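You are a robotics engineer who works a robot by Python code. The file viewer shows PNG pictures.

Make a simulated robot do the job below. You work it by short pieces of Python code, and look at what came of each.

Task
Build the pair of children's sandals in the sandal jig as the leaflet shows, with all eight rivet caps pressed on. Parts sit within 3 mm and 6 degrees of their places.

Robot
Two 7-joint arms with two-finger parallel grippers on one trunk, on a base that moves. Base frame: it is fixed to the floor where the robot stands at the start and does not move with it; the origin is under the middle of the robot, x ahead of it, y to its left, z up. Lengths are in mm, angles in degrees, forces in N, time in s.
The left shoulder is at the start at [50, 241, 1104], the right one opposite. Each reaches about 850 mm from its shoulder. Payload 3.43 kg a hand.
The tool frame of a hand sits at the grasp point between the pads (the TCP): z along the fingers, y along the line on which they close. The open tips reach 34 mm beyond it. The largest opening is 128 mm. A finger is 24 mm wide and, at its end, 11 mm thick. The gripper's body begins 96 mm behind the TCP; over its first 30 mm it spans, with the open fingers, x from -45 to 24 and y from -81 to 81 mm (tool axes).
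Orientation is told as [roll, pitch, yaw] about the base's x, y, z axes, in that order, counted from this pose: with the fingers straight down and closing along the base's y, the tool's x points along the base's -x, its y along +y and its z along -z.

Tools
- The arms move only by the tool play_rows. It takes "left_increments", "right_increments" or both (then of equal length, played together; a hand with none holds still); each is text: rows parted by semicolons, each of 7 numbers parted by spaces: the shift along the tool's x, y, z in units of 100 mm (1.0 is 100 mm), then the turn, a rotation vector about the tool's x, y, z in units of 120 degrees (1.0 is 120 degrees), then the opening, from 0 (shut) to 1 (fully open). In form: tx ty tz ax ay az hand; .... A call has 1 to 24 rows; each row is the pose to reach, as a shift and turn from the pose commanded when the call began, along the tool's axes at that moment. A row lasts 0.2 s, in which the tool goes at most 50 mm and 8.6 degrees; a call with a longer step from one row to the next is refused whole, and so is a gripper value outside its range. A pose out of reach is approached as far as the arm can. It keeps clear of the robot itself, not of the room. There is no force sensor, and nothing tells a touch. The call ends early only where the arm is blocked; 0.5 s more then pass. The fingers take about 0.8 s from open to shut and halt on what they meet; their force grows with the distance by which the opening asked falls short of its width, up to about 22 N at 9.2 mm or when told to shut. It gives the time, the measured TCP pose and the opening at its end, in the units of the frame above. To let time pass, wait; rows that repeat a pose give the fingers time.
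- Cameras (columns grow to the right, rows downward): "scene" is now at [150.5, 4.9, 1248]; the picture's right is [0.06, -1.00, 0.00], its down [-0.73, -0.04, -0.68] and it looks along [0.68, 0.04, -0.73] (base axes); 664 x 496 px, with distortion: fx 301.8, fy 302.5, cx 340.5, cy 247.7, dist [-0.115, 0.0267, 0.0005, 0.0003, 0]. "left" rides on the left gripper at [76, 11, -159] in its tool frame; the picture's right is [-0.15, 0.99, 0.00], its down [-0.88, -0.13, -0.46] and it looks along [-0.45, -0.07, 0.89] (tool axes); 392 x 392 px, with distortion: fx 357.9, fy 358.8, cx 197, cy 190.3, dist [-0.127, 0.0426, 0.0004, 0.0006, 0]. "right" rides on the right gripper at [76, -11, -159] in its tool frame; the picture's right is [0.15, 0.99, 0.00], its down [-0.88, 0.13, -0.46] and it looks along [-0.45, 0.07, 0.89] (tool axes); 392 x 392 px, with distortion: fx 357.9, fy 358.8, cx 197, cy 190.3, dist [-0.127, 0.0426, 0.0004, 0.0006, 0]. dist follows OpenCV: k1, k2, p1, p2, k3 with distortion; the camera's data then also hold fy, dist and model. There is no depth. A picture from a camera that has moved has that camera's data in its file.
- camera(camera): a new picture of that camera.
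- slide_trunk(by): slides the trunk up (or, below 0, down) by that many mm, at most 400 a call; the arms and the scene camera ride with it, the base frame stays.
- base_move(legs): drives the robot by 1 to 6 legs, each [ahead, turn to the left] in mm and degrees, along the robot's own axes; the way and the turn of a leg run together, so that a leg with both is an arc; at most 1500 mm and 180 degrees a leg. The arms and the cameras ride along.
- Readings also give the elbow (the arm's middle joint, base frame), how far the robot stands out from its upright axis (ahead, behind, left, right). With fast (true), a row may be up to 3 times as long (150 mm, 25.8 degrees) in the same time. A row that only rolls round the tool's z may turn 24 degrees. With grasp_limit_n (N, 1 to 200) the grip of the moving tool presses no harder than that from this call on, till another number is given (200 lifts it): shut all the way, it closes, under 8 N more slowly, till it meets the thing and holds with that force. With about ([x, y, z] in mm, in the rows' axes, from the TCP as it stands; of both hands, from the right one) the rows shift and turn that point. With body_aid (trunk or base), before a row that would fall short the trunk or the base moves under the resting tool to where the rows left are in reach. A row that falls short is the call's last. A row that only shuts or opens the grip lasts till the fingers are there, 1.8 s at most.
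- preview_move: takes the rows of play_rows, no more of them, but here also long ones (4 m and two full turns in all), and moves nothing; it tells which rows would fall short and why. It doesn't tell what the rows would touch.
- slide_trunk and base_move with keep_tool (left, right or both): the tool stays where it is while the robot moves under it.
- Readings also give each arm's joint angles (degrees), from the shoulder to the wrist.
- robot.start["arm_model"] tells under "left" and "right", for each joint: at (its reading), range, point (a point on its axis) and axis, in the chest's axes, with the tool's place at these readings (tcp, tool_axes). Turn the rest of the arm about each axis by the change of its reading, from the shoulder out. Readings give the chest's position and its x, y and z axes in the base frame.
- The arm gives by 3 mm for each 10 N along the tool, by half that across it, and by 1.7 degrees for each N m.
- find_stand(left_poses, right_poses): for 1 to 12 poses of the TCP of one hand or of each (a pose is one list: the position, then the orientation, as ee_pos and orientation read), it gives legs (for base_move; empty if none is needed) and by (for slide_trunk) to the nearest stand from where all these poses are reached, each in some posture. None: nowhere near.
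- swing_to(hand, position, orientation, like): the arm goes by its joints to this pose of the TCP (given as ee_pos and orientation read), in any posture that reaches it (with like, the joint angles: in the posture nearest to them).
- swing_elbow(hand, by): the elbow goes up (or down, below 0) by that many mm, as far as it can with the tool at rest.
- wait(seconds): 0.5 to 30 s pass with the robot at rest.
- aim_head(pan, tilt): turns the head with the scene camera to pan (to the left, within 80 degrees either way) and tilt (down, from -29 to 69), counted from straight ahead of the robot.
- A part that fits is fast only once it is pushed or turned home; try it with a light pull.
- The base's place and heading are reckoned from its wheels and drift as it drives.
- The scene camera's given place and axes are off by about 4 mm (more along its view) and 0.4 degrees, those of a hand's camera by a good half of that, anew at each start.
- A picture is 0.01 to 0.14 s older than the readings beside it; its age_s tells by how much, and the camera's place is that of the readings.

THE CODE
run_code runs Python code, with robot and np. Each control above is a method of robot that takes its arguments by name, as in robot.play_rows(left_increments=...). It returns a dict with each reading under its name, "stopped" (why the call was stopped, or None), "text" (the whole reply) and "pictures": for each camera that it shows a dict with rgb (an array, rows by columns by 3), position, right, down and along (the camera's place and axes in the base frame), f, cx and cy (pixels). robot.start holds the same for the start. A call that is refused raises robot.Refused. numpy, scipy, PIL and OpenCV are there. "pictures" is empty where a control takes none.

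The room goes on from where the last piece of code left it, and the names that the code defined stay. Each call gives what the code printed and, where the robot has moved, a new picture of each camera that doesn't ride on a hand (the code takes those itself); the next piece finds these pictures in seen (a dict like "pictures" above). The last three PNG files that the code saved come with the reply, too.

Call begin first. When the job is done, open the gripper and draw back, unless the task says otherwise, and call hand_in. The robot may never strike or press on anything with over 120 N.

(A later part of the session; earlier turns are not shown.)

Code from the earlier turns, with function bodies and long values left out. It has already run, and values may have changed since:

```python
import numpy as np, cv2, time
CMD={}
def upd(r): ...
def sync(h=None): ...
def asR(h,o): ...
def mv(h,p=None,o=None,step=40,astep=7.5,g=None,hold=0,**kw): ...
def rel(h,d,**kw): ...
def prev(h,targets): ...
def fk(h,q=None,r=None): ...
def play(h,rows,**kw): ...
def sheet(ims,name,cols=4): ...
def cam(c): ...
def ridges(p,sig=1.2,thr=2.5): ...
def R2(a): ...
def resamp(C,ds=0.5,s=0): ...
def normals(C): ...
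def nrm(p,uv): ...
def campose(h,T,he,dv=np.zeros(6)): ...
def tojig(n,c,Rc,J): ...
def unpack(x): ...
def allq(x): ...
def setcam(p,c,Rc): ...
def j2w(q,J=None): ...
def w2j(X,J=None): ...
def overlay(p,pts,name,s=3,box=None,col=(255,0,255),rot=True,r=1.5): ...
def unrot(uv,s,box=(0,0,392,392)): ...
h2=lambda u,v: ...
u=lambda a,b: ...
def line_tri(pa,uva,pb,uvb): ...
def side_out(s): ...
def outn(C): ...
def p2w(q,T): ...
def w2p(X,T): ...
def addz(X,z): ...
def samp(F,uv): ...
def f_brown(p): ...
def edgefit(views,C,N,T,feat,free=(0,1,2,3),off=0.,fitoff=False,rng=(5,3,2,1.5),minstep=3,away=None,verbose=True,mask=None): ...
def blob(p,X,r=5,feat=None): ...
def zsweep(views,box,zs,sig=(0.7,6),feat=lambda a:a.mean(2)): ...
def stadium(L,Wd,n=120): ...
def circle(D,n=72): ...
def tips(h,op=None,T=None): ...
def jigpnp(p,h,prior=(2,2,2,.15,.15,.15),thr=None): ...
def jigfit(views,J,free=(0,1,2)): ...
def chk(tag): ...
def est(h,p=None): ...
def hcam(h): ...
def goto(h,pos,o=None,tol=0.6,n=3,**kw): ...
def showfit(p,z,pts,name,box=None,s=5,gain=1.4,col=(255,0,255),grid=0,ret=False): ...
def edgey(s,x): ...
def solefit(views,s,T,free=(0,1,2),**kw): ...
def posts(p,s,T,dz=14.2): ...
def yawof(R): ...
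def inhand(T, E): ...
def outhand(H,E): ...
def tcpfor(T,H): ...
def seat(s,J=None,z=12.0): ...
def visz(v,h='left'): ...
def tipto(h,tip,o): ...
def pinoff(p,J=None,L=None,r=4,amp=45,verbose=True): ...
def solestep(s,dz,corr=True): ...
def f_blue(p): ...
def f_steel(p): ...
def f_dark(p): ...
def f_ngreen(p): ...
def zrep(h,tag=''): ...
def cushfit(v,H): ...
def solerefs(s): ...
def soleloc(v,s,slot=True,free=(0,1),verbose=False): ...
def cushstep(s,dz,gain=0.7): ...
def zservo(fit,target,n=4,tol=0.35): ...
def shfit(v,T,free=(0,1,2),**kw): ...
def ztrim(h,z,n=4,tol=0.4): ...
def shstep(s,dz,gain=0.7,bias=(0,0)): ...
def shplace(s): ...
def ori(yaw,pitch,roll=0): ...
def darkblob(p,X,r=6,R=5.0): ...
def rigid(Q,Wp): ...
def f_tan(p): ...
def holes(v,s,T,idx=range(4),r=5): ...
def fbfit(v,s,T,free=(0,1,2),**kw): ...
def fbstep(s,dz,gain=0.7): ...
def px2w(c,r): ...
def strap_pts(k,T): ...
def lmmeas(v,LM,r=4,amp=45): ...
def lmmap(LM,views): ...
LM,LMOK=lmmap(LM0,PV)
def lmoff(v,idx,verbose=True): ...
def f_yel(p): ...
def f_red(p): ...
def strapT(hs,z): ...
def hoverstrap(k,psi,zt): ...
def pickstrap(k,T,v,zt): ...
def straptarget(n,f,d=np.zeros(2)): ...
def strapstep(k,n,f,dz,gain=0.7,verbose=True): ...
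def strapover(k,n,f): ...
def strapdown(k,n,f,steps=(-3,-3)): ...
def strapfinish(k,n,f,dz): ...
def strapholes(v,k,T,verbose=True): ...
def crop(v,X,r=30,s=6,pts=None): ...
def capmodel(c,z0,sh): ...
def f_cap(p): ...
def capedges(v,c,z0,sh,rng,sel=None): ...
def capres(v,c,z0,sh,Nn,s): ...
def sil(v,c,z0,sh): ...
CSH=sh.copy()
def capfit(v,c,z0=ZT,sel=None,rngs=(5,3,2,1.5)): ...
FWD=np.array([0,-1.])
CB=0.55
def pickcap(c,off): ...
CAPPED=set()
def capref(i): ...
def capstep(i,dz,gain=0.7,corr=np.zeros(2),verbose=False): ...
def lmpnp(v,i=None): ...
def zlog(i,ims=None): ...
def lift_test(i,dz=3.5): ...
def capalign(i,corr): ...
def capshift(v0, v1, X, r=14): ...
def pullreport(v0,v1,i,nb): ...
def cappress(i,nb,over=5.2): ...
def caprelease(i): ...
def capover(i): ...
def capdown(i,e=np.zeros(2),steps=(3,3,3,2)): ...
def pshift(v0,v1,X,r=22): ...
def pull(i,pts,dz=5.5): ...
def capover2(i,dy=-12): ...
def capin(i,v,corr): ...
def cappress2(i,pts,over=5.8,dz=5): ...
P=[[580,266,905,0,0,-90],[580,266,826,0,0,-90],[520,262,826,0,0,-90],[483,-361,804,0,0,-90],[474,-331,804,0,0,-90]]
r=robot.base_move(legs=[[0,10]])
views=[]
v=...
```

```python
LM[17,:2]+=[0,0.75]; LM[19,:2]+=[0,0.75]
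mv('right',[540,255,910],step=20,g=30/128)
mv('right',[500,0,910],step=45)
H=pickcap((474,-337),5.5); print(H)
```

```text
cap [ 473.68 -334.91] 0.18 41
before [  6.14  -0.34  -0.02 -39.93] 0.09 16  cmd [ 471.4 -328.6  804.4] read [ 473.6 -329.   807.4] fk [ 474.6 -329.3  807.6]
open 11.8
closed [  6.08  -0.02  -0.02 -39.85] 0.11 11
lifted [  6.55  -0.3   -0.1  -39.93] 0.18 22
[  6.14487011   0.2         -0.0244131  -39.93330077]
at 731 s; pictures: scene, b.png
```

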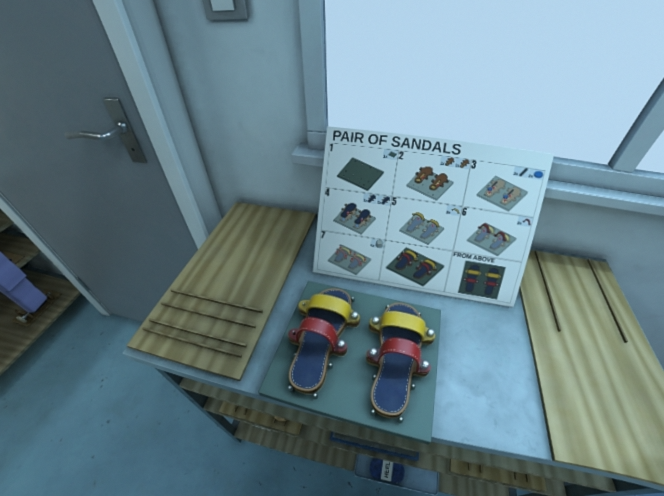

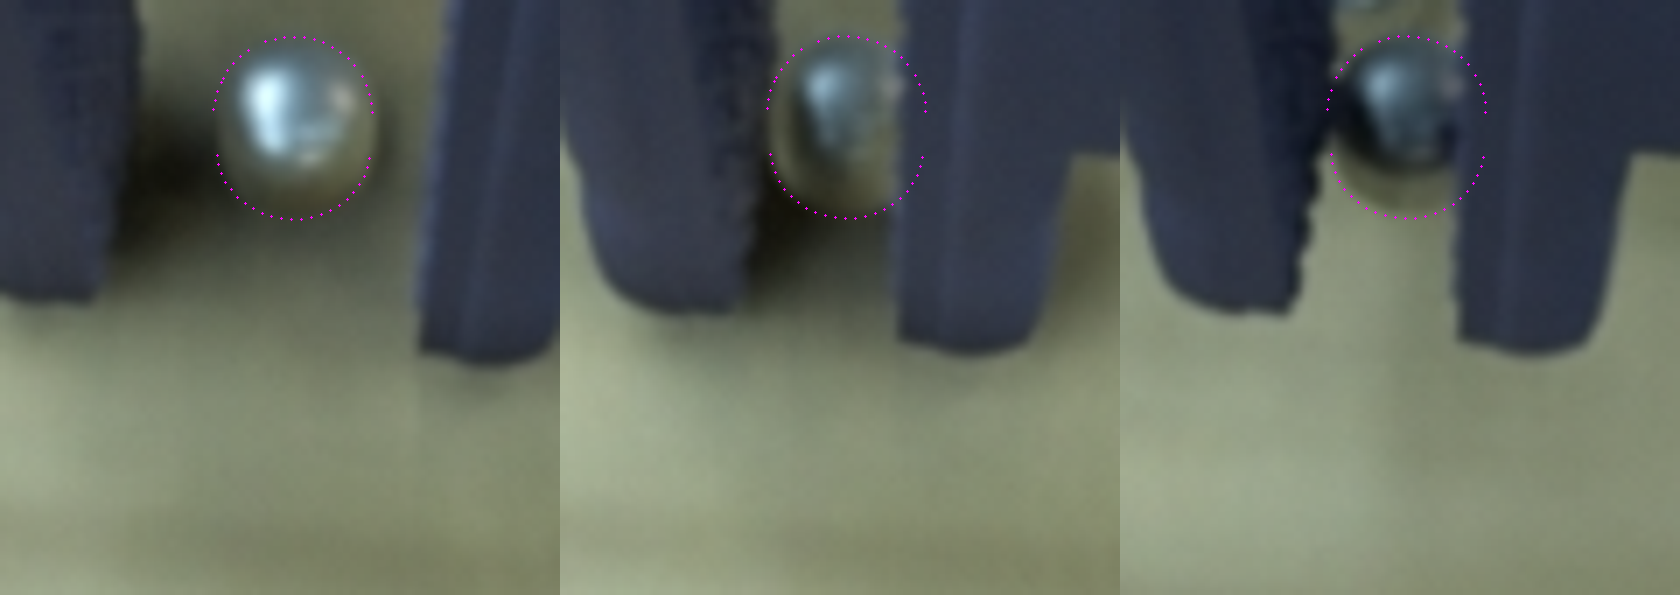

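```python
H[0]=6.4; H[1]=0.15; H[3]=-40.3
mv('right',np.r_[CMD['right'][0][:2],905],step=25); mv('right',[520,0,905],step=45)
v,corr=capover2(19,-6)
T=outhand(H,v['est']); c2,m,n=capfit(v,T[:2]-FWD*CB,z0=T[3],sel=lambda th:np.abs(np.sin(th))>0.6,rngs=(2,1.5)); print('inhand',inhand(np.r_[c2+FWD*CB,-90,T[3]],v['est']).round(2),m,n)
overlay(v,LM,'a.png',3,(0,0,392,280)); overlay(v,sil(v,T[:2]-FWD*CB,T[3],CSH),'b.png',8,(150,100,250,200),r=1)
```

```text
lm [(3, -0.3, 0.9), (5, -0.4, 0.8), (7, -0.8, 0.9), (17, -0.3, 0.9)]
post [-0.21  0.98] landmarks [-0.44  0.87]
corr [0.23 0.11]
inhand [  6.9    0.24  -0.11 -40.3 ] 0.2 25
at 737 s; pictures: scene, a.png, b.png
```

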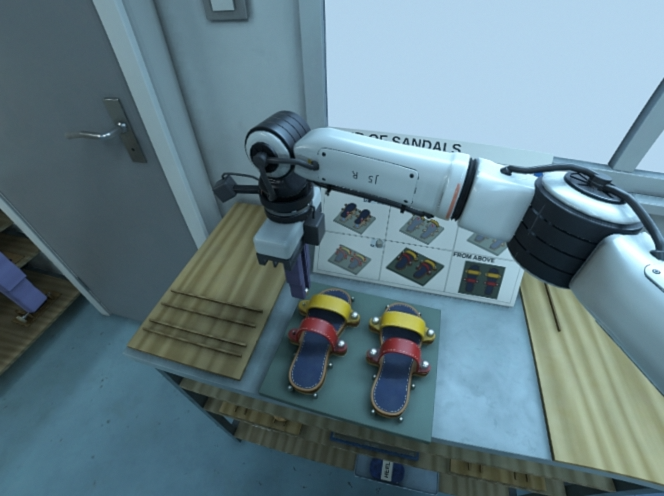

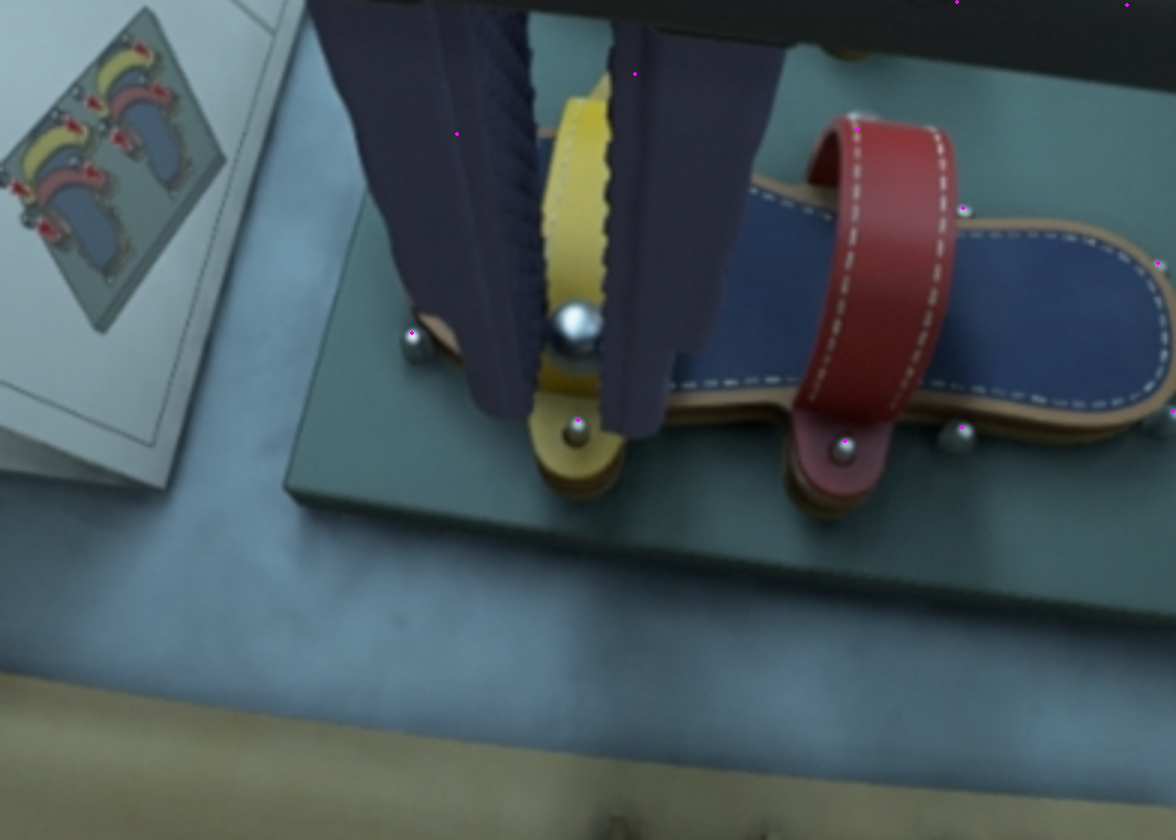

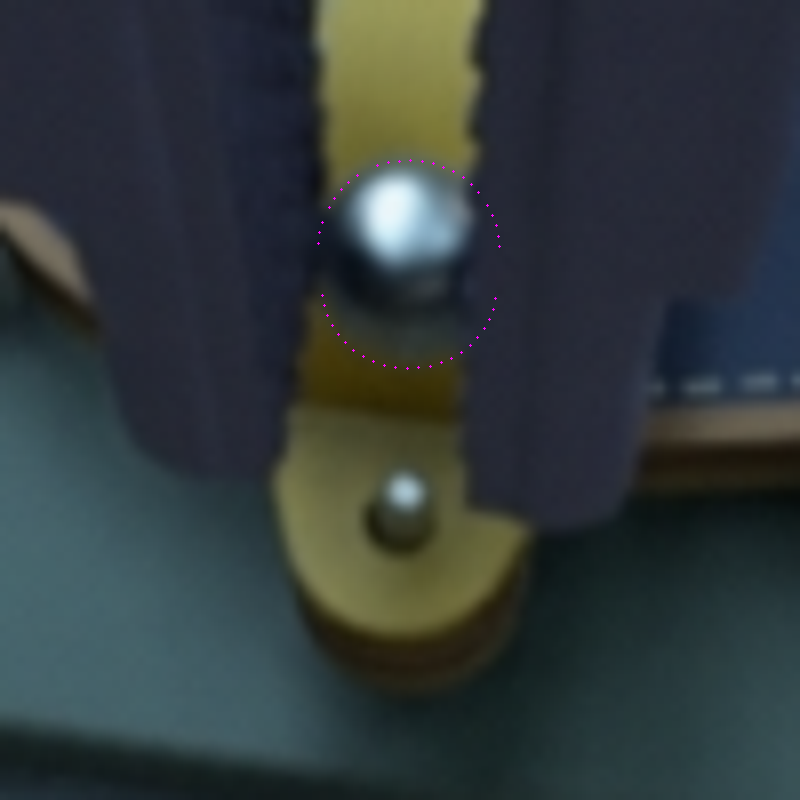

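```python
print(CSH)
mv('right',np.r_[CMD['right'][0][:2],905],step=20); mv('right',[560,-70,905],step=45,hold=1)
ims=[]
for p in ([560,-70,905],[560,-70,840],[560,-12,850],[540,-260,850]):
    mv('right',p,step=30,hold=2); v=hcam('right'); T=outhand(H,v['est'])
    ims.append(overlay(v,sil(v,T[:2]-FWD*CB,T[3],CSH)[::3],None,10,(175,125,225,185),r=1))
sheet(ims,'b.png',4)
```

```text
[6.55099323 7.67916704 3.66305436]
at 745 s; pictures: scene, b.png
```

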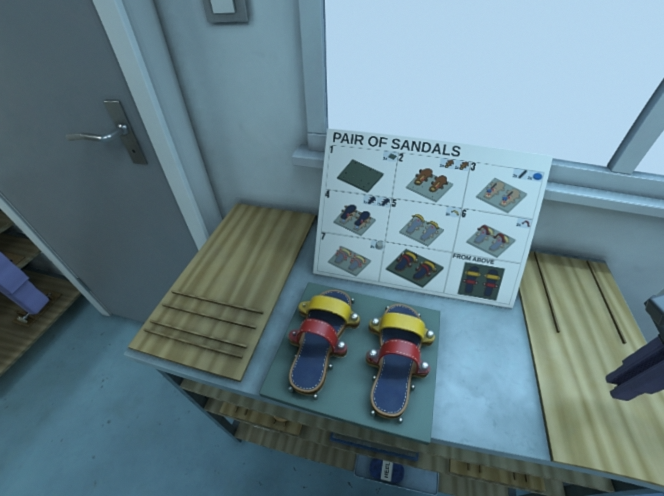

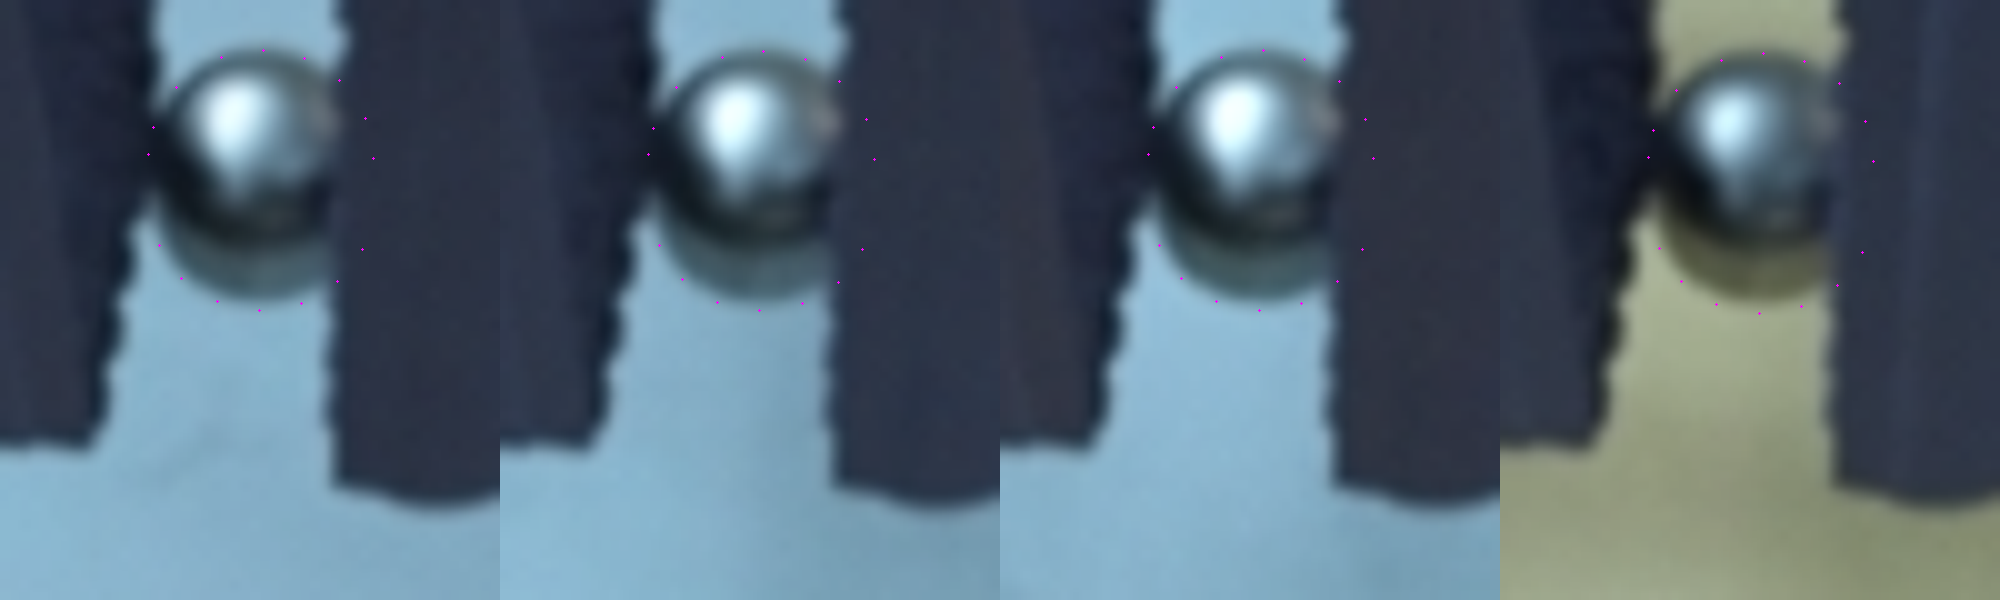

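```python
H[0]=6.6
mv('right',np.r_[CMD['right'][0][:2],905],step=25); mv('right',[540,0,905],step=45)
v,corr=capover2(19,-3)
corr=np.clip(corr,-0.6,0.6)*0.7
v1,e=capin(19,v,corr)
ok=capdown(19,e)
```

```text
lm [(3, -0.3, 0.4), (5, -0.2, 0.1), (7, -0.5, 0.3), (17, -0.2, 0.4)]
post [-0.11  0.43] landmarks [-0.31  0.3 ]
corr [0.2  0.14]
err [-0.42 -0.48] lm [-0.3  0.3] gap 36.3  cmd [578.4 267.6 869.8] read [579.4 266.9 870.1] fk [579.6 267.2 869.7]
err [ 0.17 -0.25] lm [-0.7  0.7] gap 21.4  cmd [578.7 268.  854.8] read [579.4 267.9 855. ] fk [579.9 267.6 855. ]
err [-0.94 -0.78] lm [0.3 0.4] gap 15.8  cmd [578.6 268.2 848.8] read [580.2 266.2 850. ] fk [579.5 267.  849.9]
err [-0.42  0.42] lm [-0.2  0.8] gap 11.5  cmd [579.2 268.7 844.8] read [579.6 268.3 845.7] fk [579.3 268.5 845.2]
cmd z 844.8  vis [579.69 267.55 844.93] n 3  read z 845.7 fk z 845.2  capgap 11.1  over 0.2
cmd z 841.8  vis [580.78 266.17 840.87] n 2  read z 843.4 fk z 842.5  capgap 7.1  over -0.9
cmd z 838.8  vis [579.53 266.33 838.28] n 2  read z 840.2 fk z 839.5  capgap 4.5  over -0.5
cmd z 835.8  vis [579.94 265.86 834.79] n 2  read z 837.8 fk z 836.9  capgap 1.0  over -1.0
at 755 s; pictures: scene, a.png, c.png
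```

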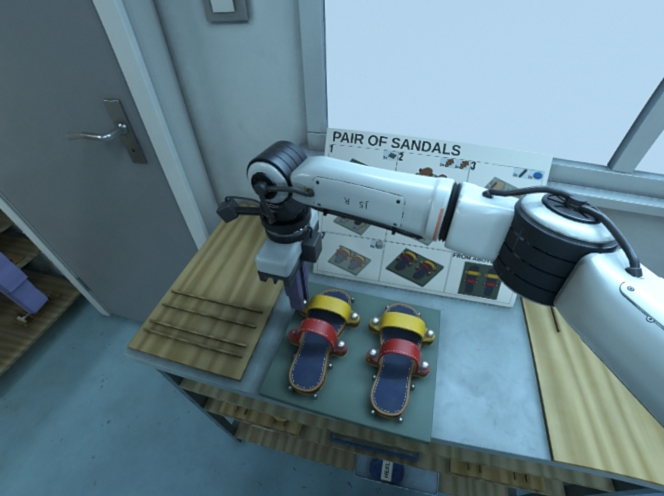

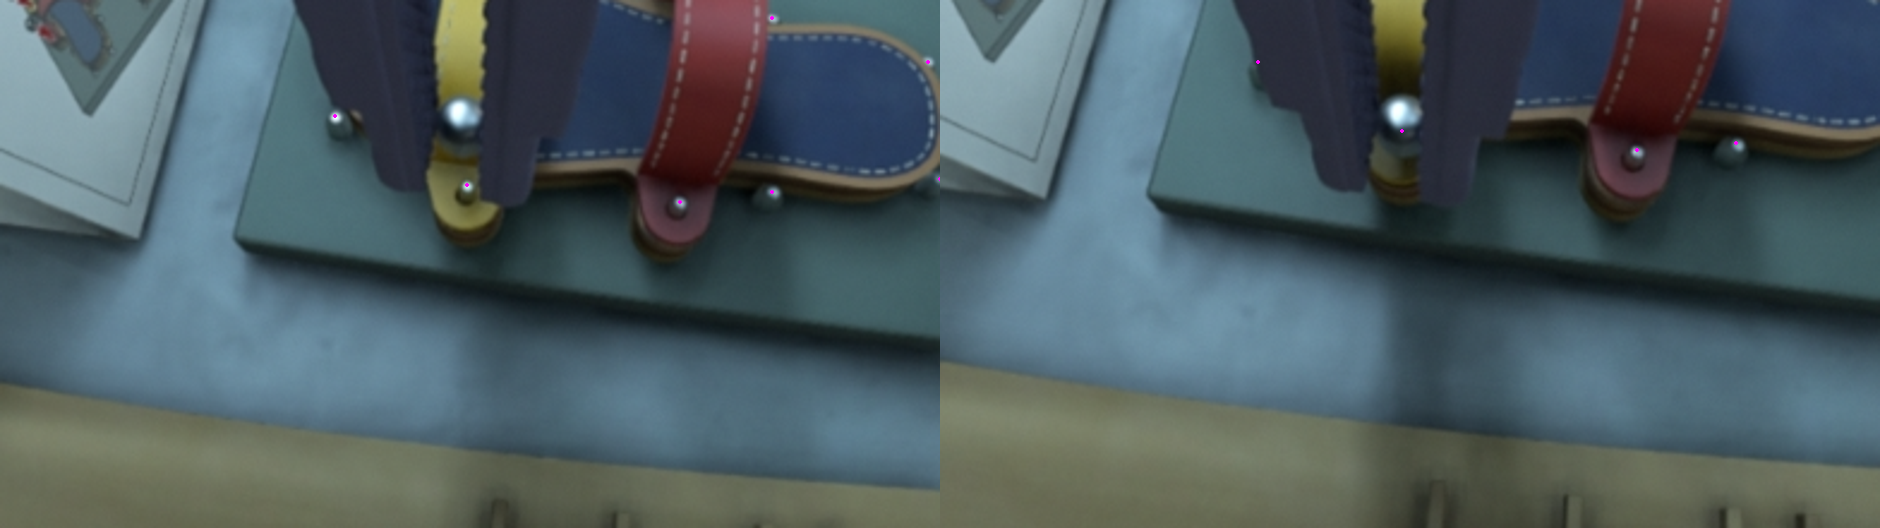

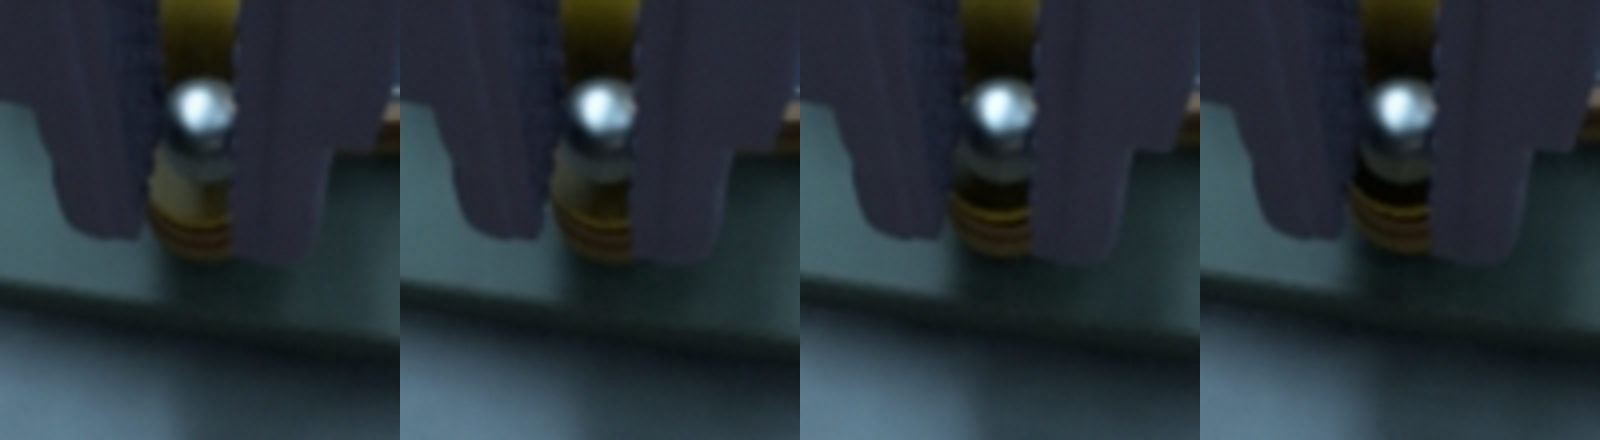

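```python
ims=[]
for z in (833.5,831.5,829.5,827.8):
    mv('right',np.r_[CMD['right'][0][:2],z],step=2.2,hold=2); zlog(19,ims); print('  open',robot.wait(seconds=0.5)['right_opening'] if False else '')
for a,b in zip(ims[:-1],ims[1:]): print(pshift(a,b,np.r_[LM[17,:2],797]),pshift(a,b,np.r_[LM[19,:2],802],r=12))
sheet([overlay(q,None,None,5,(160,100,240,200)) for q in ims],'a.png',5)
```

```text
cmd z 833.5  vis [579.3 265.7 831.3] n 3  read z 834.2 fk z 833.8  capgap -2.5  over -2.2
  open 
cmd z 831.5  vis [579.46 265.9  831.34] n 3  read z 834.2 fk z 833.8  capgap -2.5  over -0.2
  open 
cmd z 829.5  vis [579.39 265.66 830.91] n 3  read z 834.1 fk z 834.0  capgap -2.9  over 1.4
  open 
cmd z 827.8  vis [579.22 265.63 830.72] n 3  read z 834.1 fk z 833.7  capgap -3.1  over 2.9
  open 
([0.0, 0.2], 1.0) ([0.2, 0.0], 1.0)
([-0.2, 0.0], 1.0) ([0.0, 0.0], 1.0)
([0.0, 0.0], 1.0) ([0.0, 0.0], 1.0)
at 758 s; pictures: scene, a.png
```

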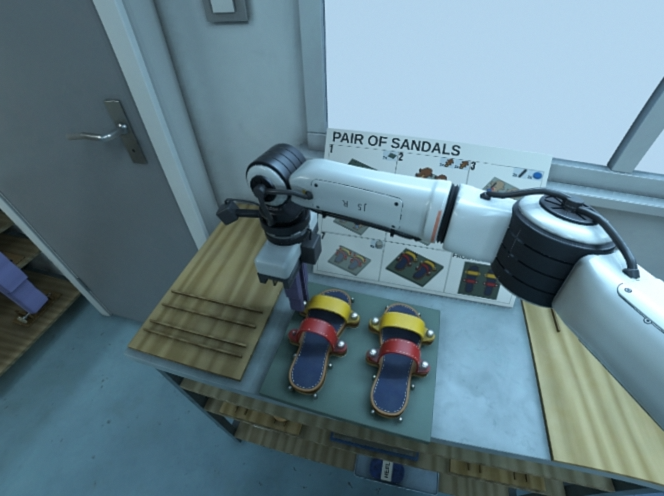

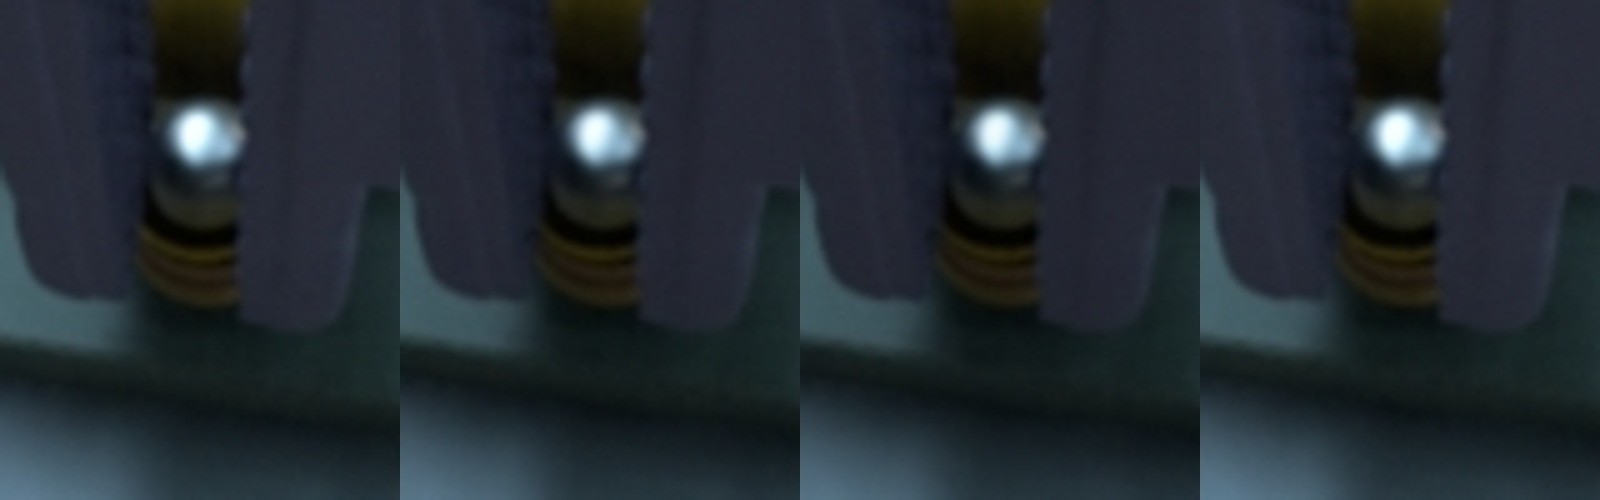

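```python
mv('right',np.r_[CMD['right'][0][:2],833.2],step=3,hold=1); zlog(19)
v0,v1=pull(19,dict(cap=np.r_[LM[19,:2],800],tab17=np.r_[LM[17,:2],797],pin7=LM[7],jigcorner=[655,290,770]),4.5)
```

```text
cmd z 833.2  vis [579.61 265.64 833.06] n 3  read z 834.0 fk z 834.6  capgap -0.7  over -0.1
read rise 2.0
cap ([0.2, 0.0], 1.0)
tab17 ([0.2, 0.0], 1.0)
pin7 ([0.8, -0.6], 0.99)
jigcorner ([0.0, -0.6], 1.0)
cmd z 832.9  vis [579.58 265.87 833.12] n 3  read z 836.0 fk z 834.4  capgap -0.7  over 0.2
at 761 s; pictures: scene, b.png
```

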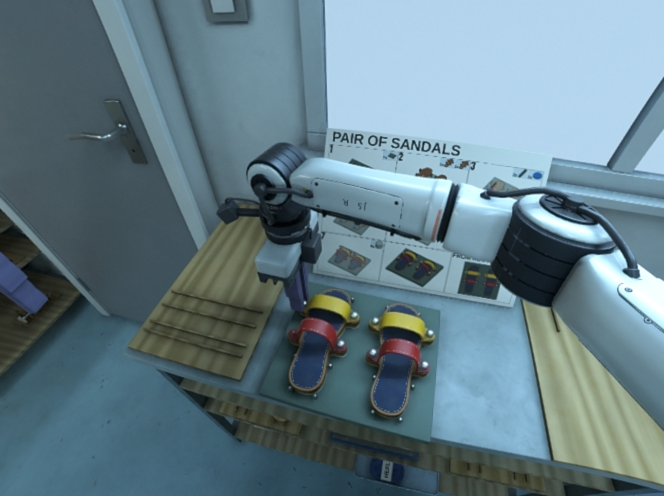

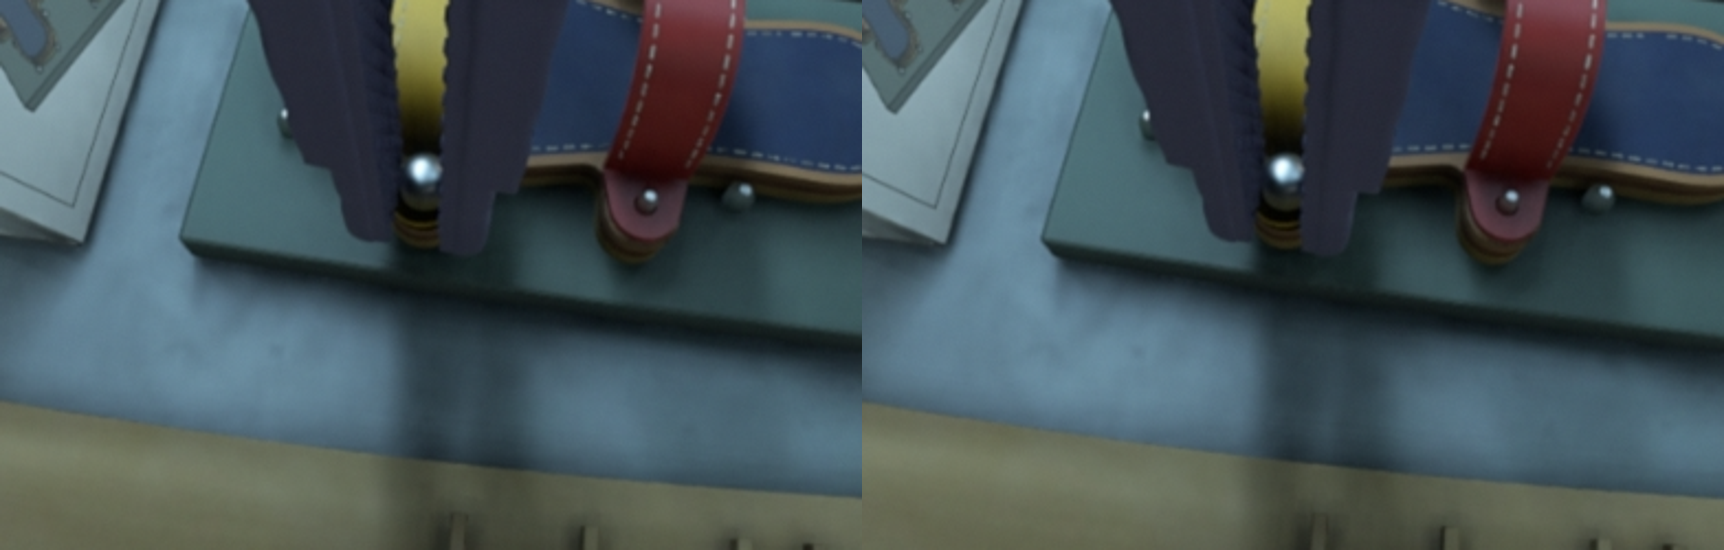

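```python
v0,v1=pull(19,dict(cap=np.r_[LM[19,:2],800],tab17=np.r_[LM[17,:2],797],pin7=LM[7],jigcorner=[655,290,770]),7)
sheet([overlay(q,None,None,4,(60,90,260,200)) for q in (v0,v1)],'a.png',1)
```

```text
read rise 2.5
cap ([0.0, 0.0], 1.0)
tab17 ([0.2, -0.2], 0.99)
pin7 ([1.4, -2.0], 0.95)
jigcorner ([-0.4, -2.0], 1.0)
cmd z 832.6  vis [579.54 265.72 833.17] n 3  read z 834.5 fk z 835.3  capgap -0.6  over 0.6
at 764 s; pictures: scene, b.png, a.png
```

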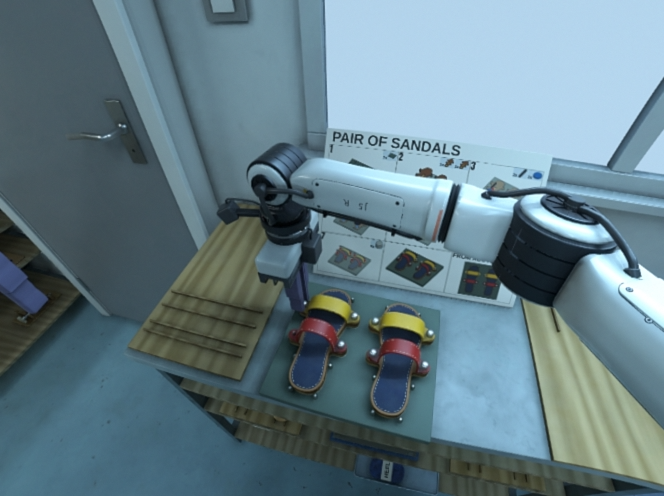

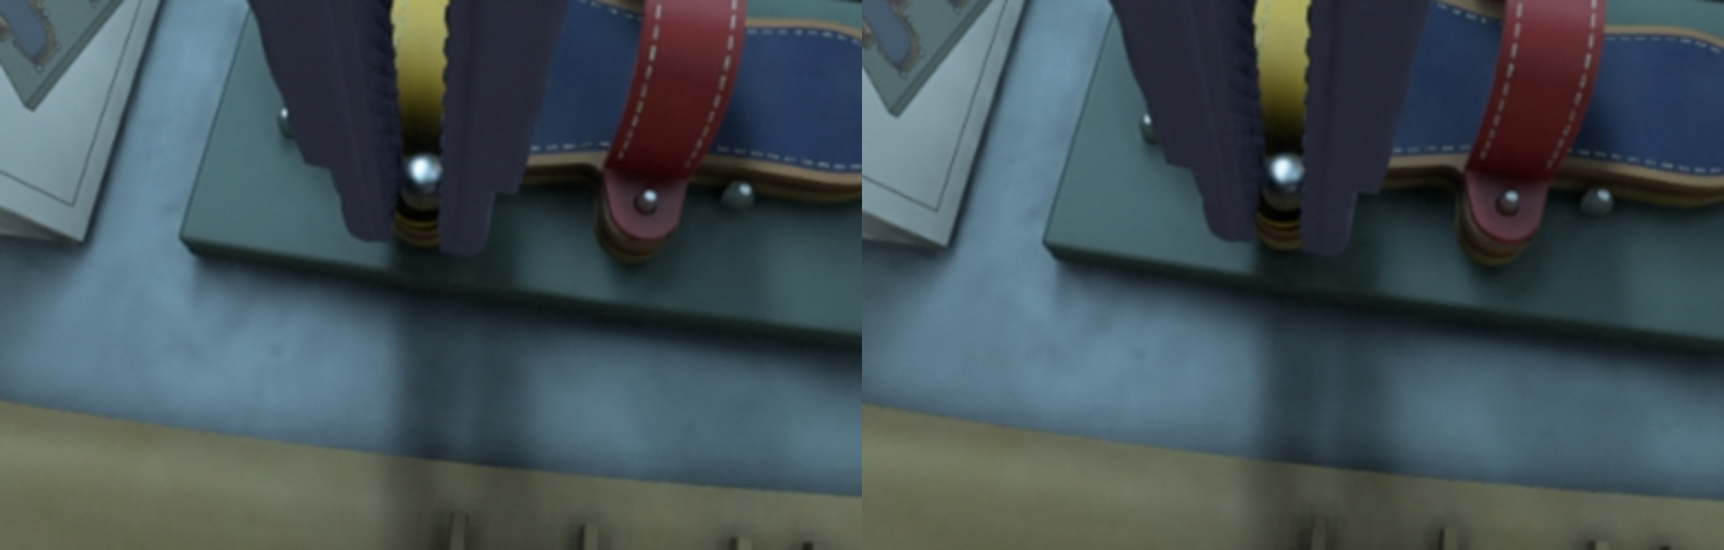

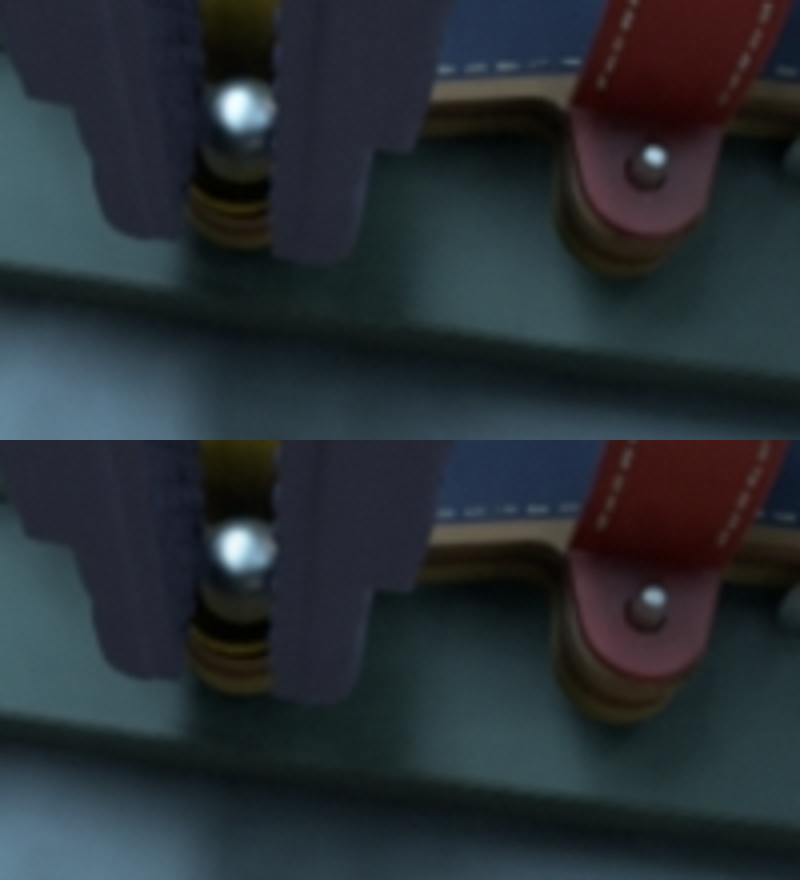

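```python
v=caprelease(19); overlay(v,LM,'a.png',3,(0,0,392,250))
mv('right',np.r_[CMD['right'][0][:2],908],step=20); mv('right',[520,0,908],step=45)
H=pickcap((483,-364),5.3); print(H)
mv('right',np.r_[CMD['right'][0][:2],880],step=25); mv('right',[560,-70,880],step=45,hold=2)
v=hcam('right'); Hc=H.copy(); T=outhand(Hc,v['est'])
c2,m,n=capfit(v,T[:2]-FWD*CB,z0=T[3],sel=lambda th:np.abs(np.sin(th))>0.6,rngs=(2,1.5)); print('inhand',inhand(np.r_[c2+FWD*CB,-90,T[3]],v['est']).round(2),m,n)
overlay(v,sil(v,T[:2]-FWD*CB,T[3],CSH)[::3],'c.png',10,(175,125,225,185),r=1)
```

```text
lm [(1, -0.7, -0.2), (5, 0.2, 0.5), (6, -4.6, -10.3), (7, -0.1, 0.5), (17, 0.2, 0.5)]
cap [ 483.33 -363.84] 0.1 44
before [  5.15  -0.    -0.11 -39.52] 0.08 15  cmd [ 480.6 -357.8  804.8] read [ 483.8 -359.6  806.9] fk [ 483.8 -359.3  806. ]
open 12.2
closed [  4.7   -0.1   -0.11 -39.54] 0.06 8
lifted [  5.03  -0.37  -0.12 -39.52] 0.34 24
[  5.15043919   0.2         -0.11001874 -39.51752224]
inhand [  5.1   -0.02  -0.08 -39.52] 0.27 25
at 780 s; pictures: scene, a.png, b.png, c.png
```

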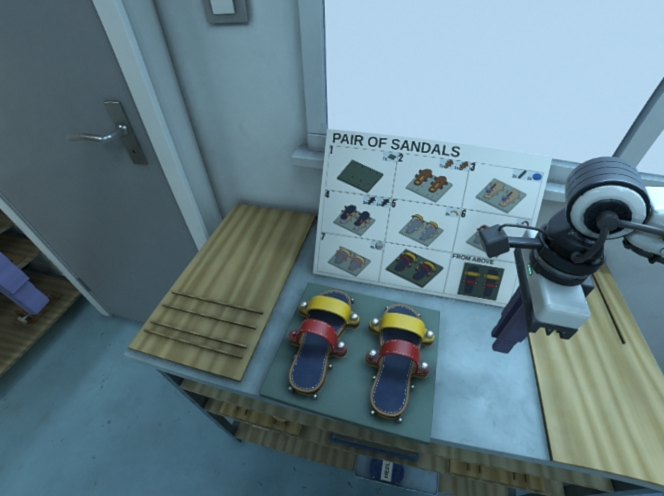

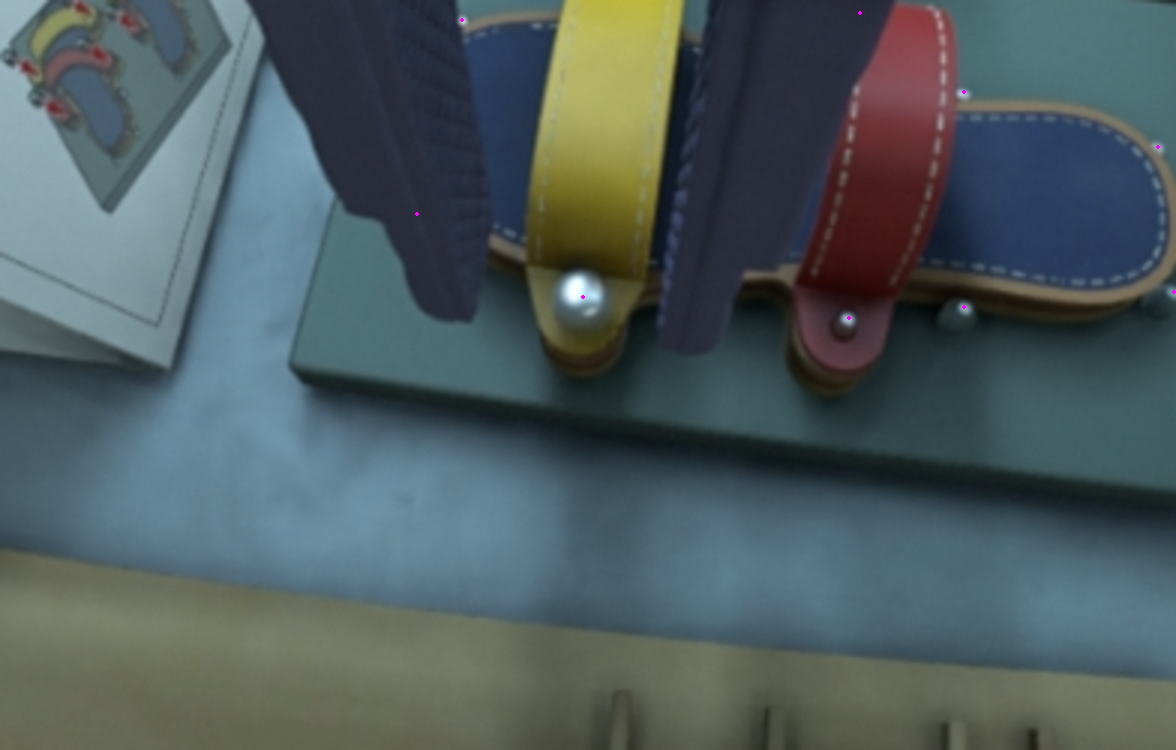

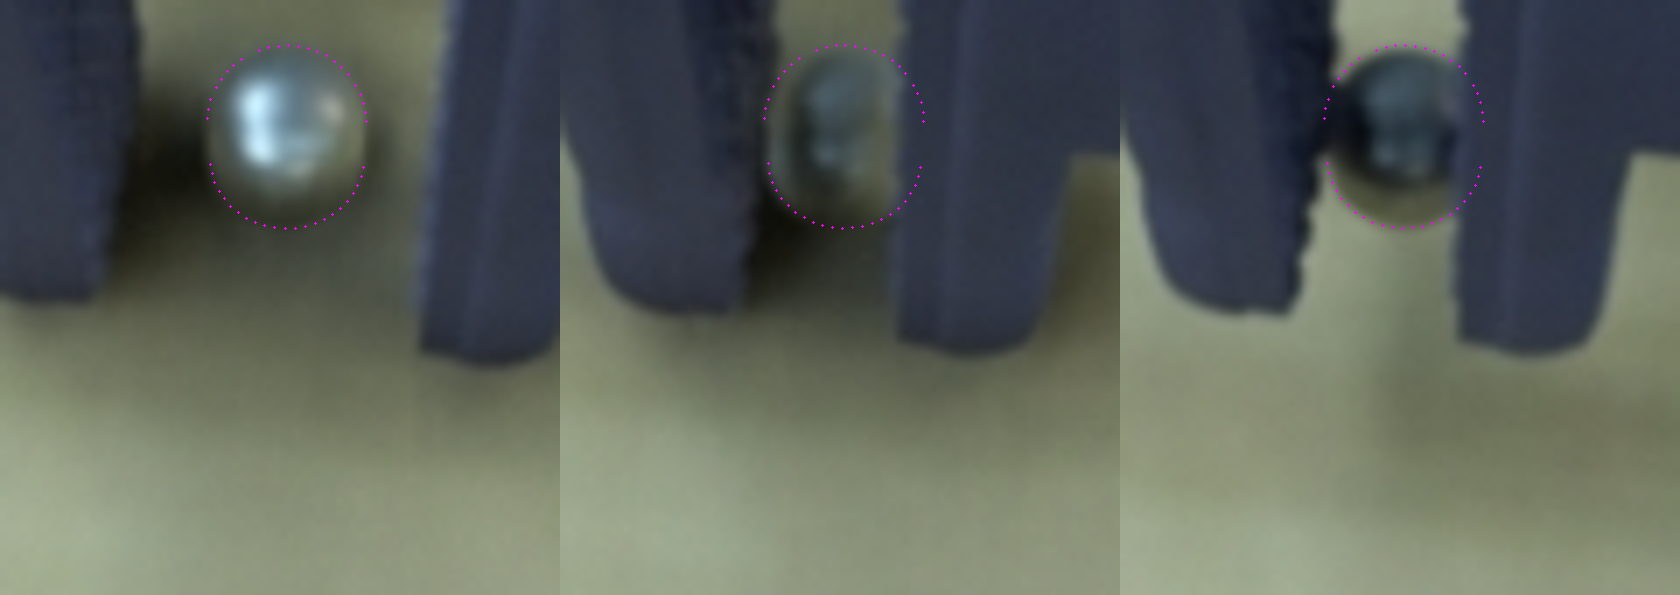

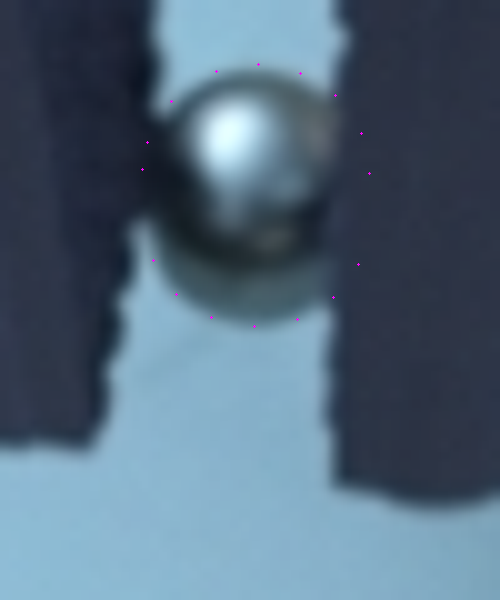

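```python
H[0]=5.2; H[1]=0.15; H[3]=-39.8
v,corr=capover2(17,-3)
corr=np.clip(corr,-0.8,0.8)*0.8
v1,e=capin(17,v,corr)
ok=capdown(17,e)
```

```text
lm [(1, 0.2, 0.1), (3, -0.2, 0.5), (5, -4.5, -4.7), (7, -0.6, 0.5), (9, -0.6, 0.1), (11, -0.7, 0.2)]
post [-0.46  0.45] landmarks [-0.53  0.32]
corr [0.07 0.13]
err [-0.21 -0.19] lm [-0.3  0.7] gap 36.7  cmd [519.4 262.2 869.3] read [520.5 261.8 870. ] fk [519.3 262.9 871.4]
err [-0.38 -0.46] lm [0.2 1.1] gap 21.9  cmd [519.6 262.3 854.3] read [521.  262.7 855.5] fk [519.1 262.6 857. ]
err [ 0.54 -0.18] lm [-0.3  0.9] gap 15.2  cmd [519.8 262.6 848.3] read [521.4 262.9 848.3] fk [519.9 262.7 849.8]
err [ 0.9  -0.21] lm [0.1 1. ] gap 12.5  cmd [519.5 262.8 844.9] read [522.7 262.  845.2] fk [520.2 263.  847.3]
err [-0.09 -0.39] lm [-0.4  0.9] gap 12.3  cmd [519.  262.9 844.9] read [520.4 262.3 845.6] fk [519.3 262.5 846.9]
cmd z 844.9  vis [520.01 261.41 845.08] n 5  read z 845.6 fk z 846.9  capgap 11.8  over 0.2
cmd z 841.9  vis [520.19 261.17 842.33] n 5  read z 843.3 fk z 844.5  capgap 9.0  over 0.4
cmd z 838.9  vis [520.18 261.23 839.48] n 5  read z 840.7 fk z 840.9  capgap 6.2  over 0.5
cmd z 835.9  vis [520.16 261.2  836.17] n 5  read z 836.3 fk z 838.5  capgap 2.9  over 0.2
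cmd z 833.9  vis [519.95 261.8  834.38] n 5  read z 833.4 fk z 836.1  capgap 1.1  over 0.4
at 790 s; pictures: scene, a.png, c.png
```

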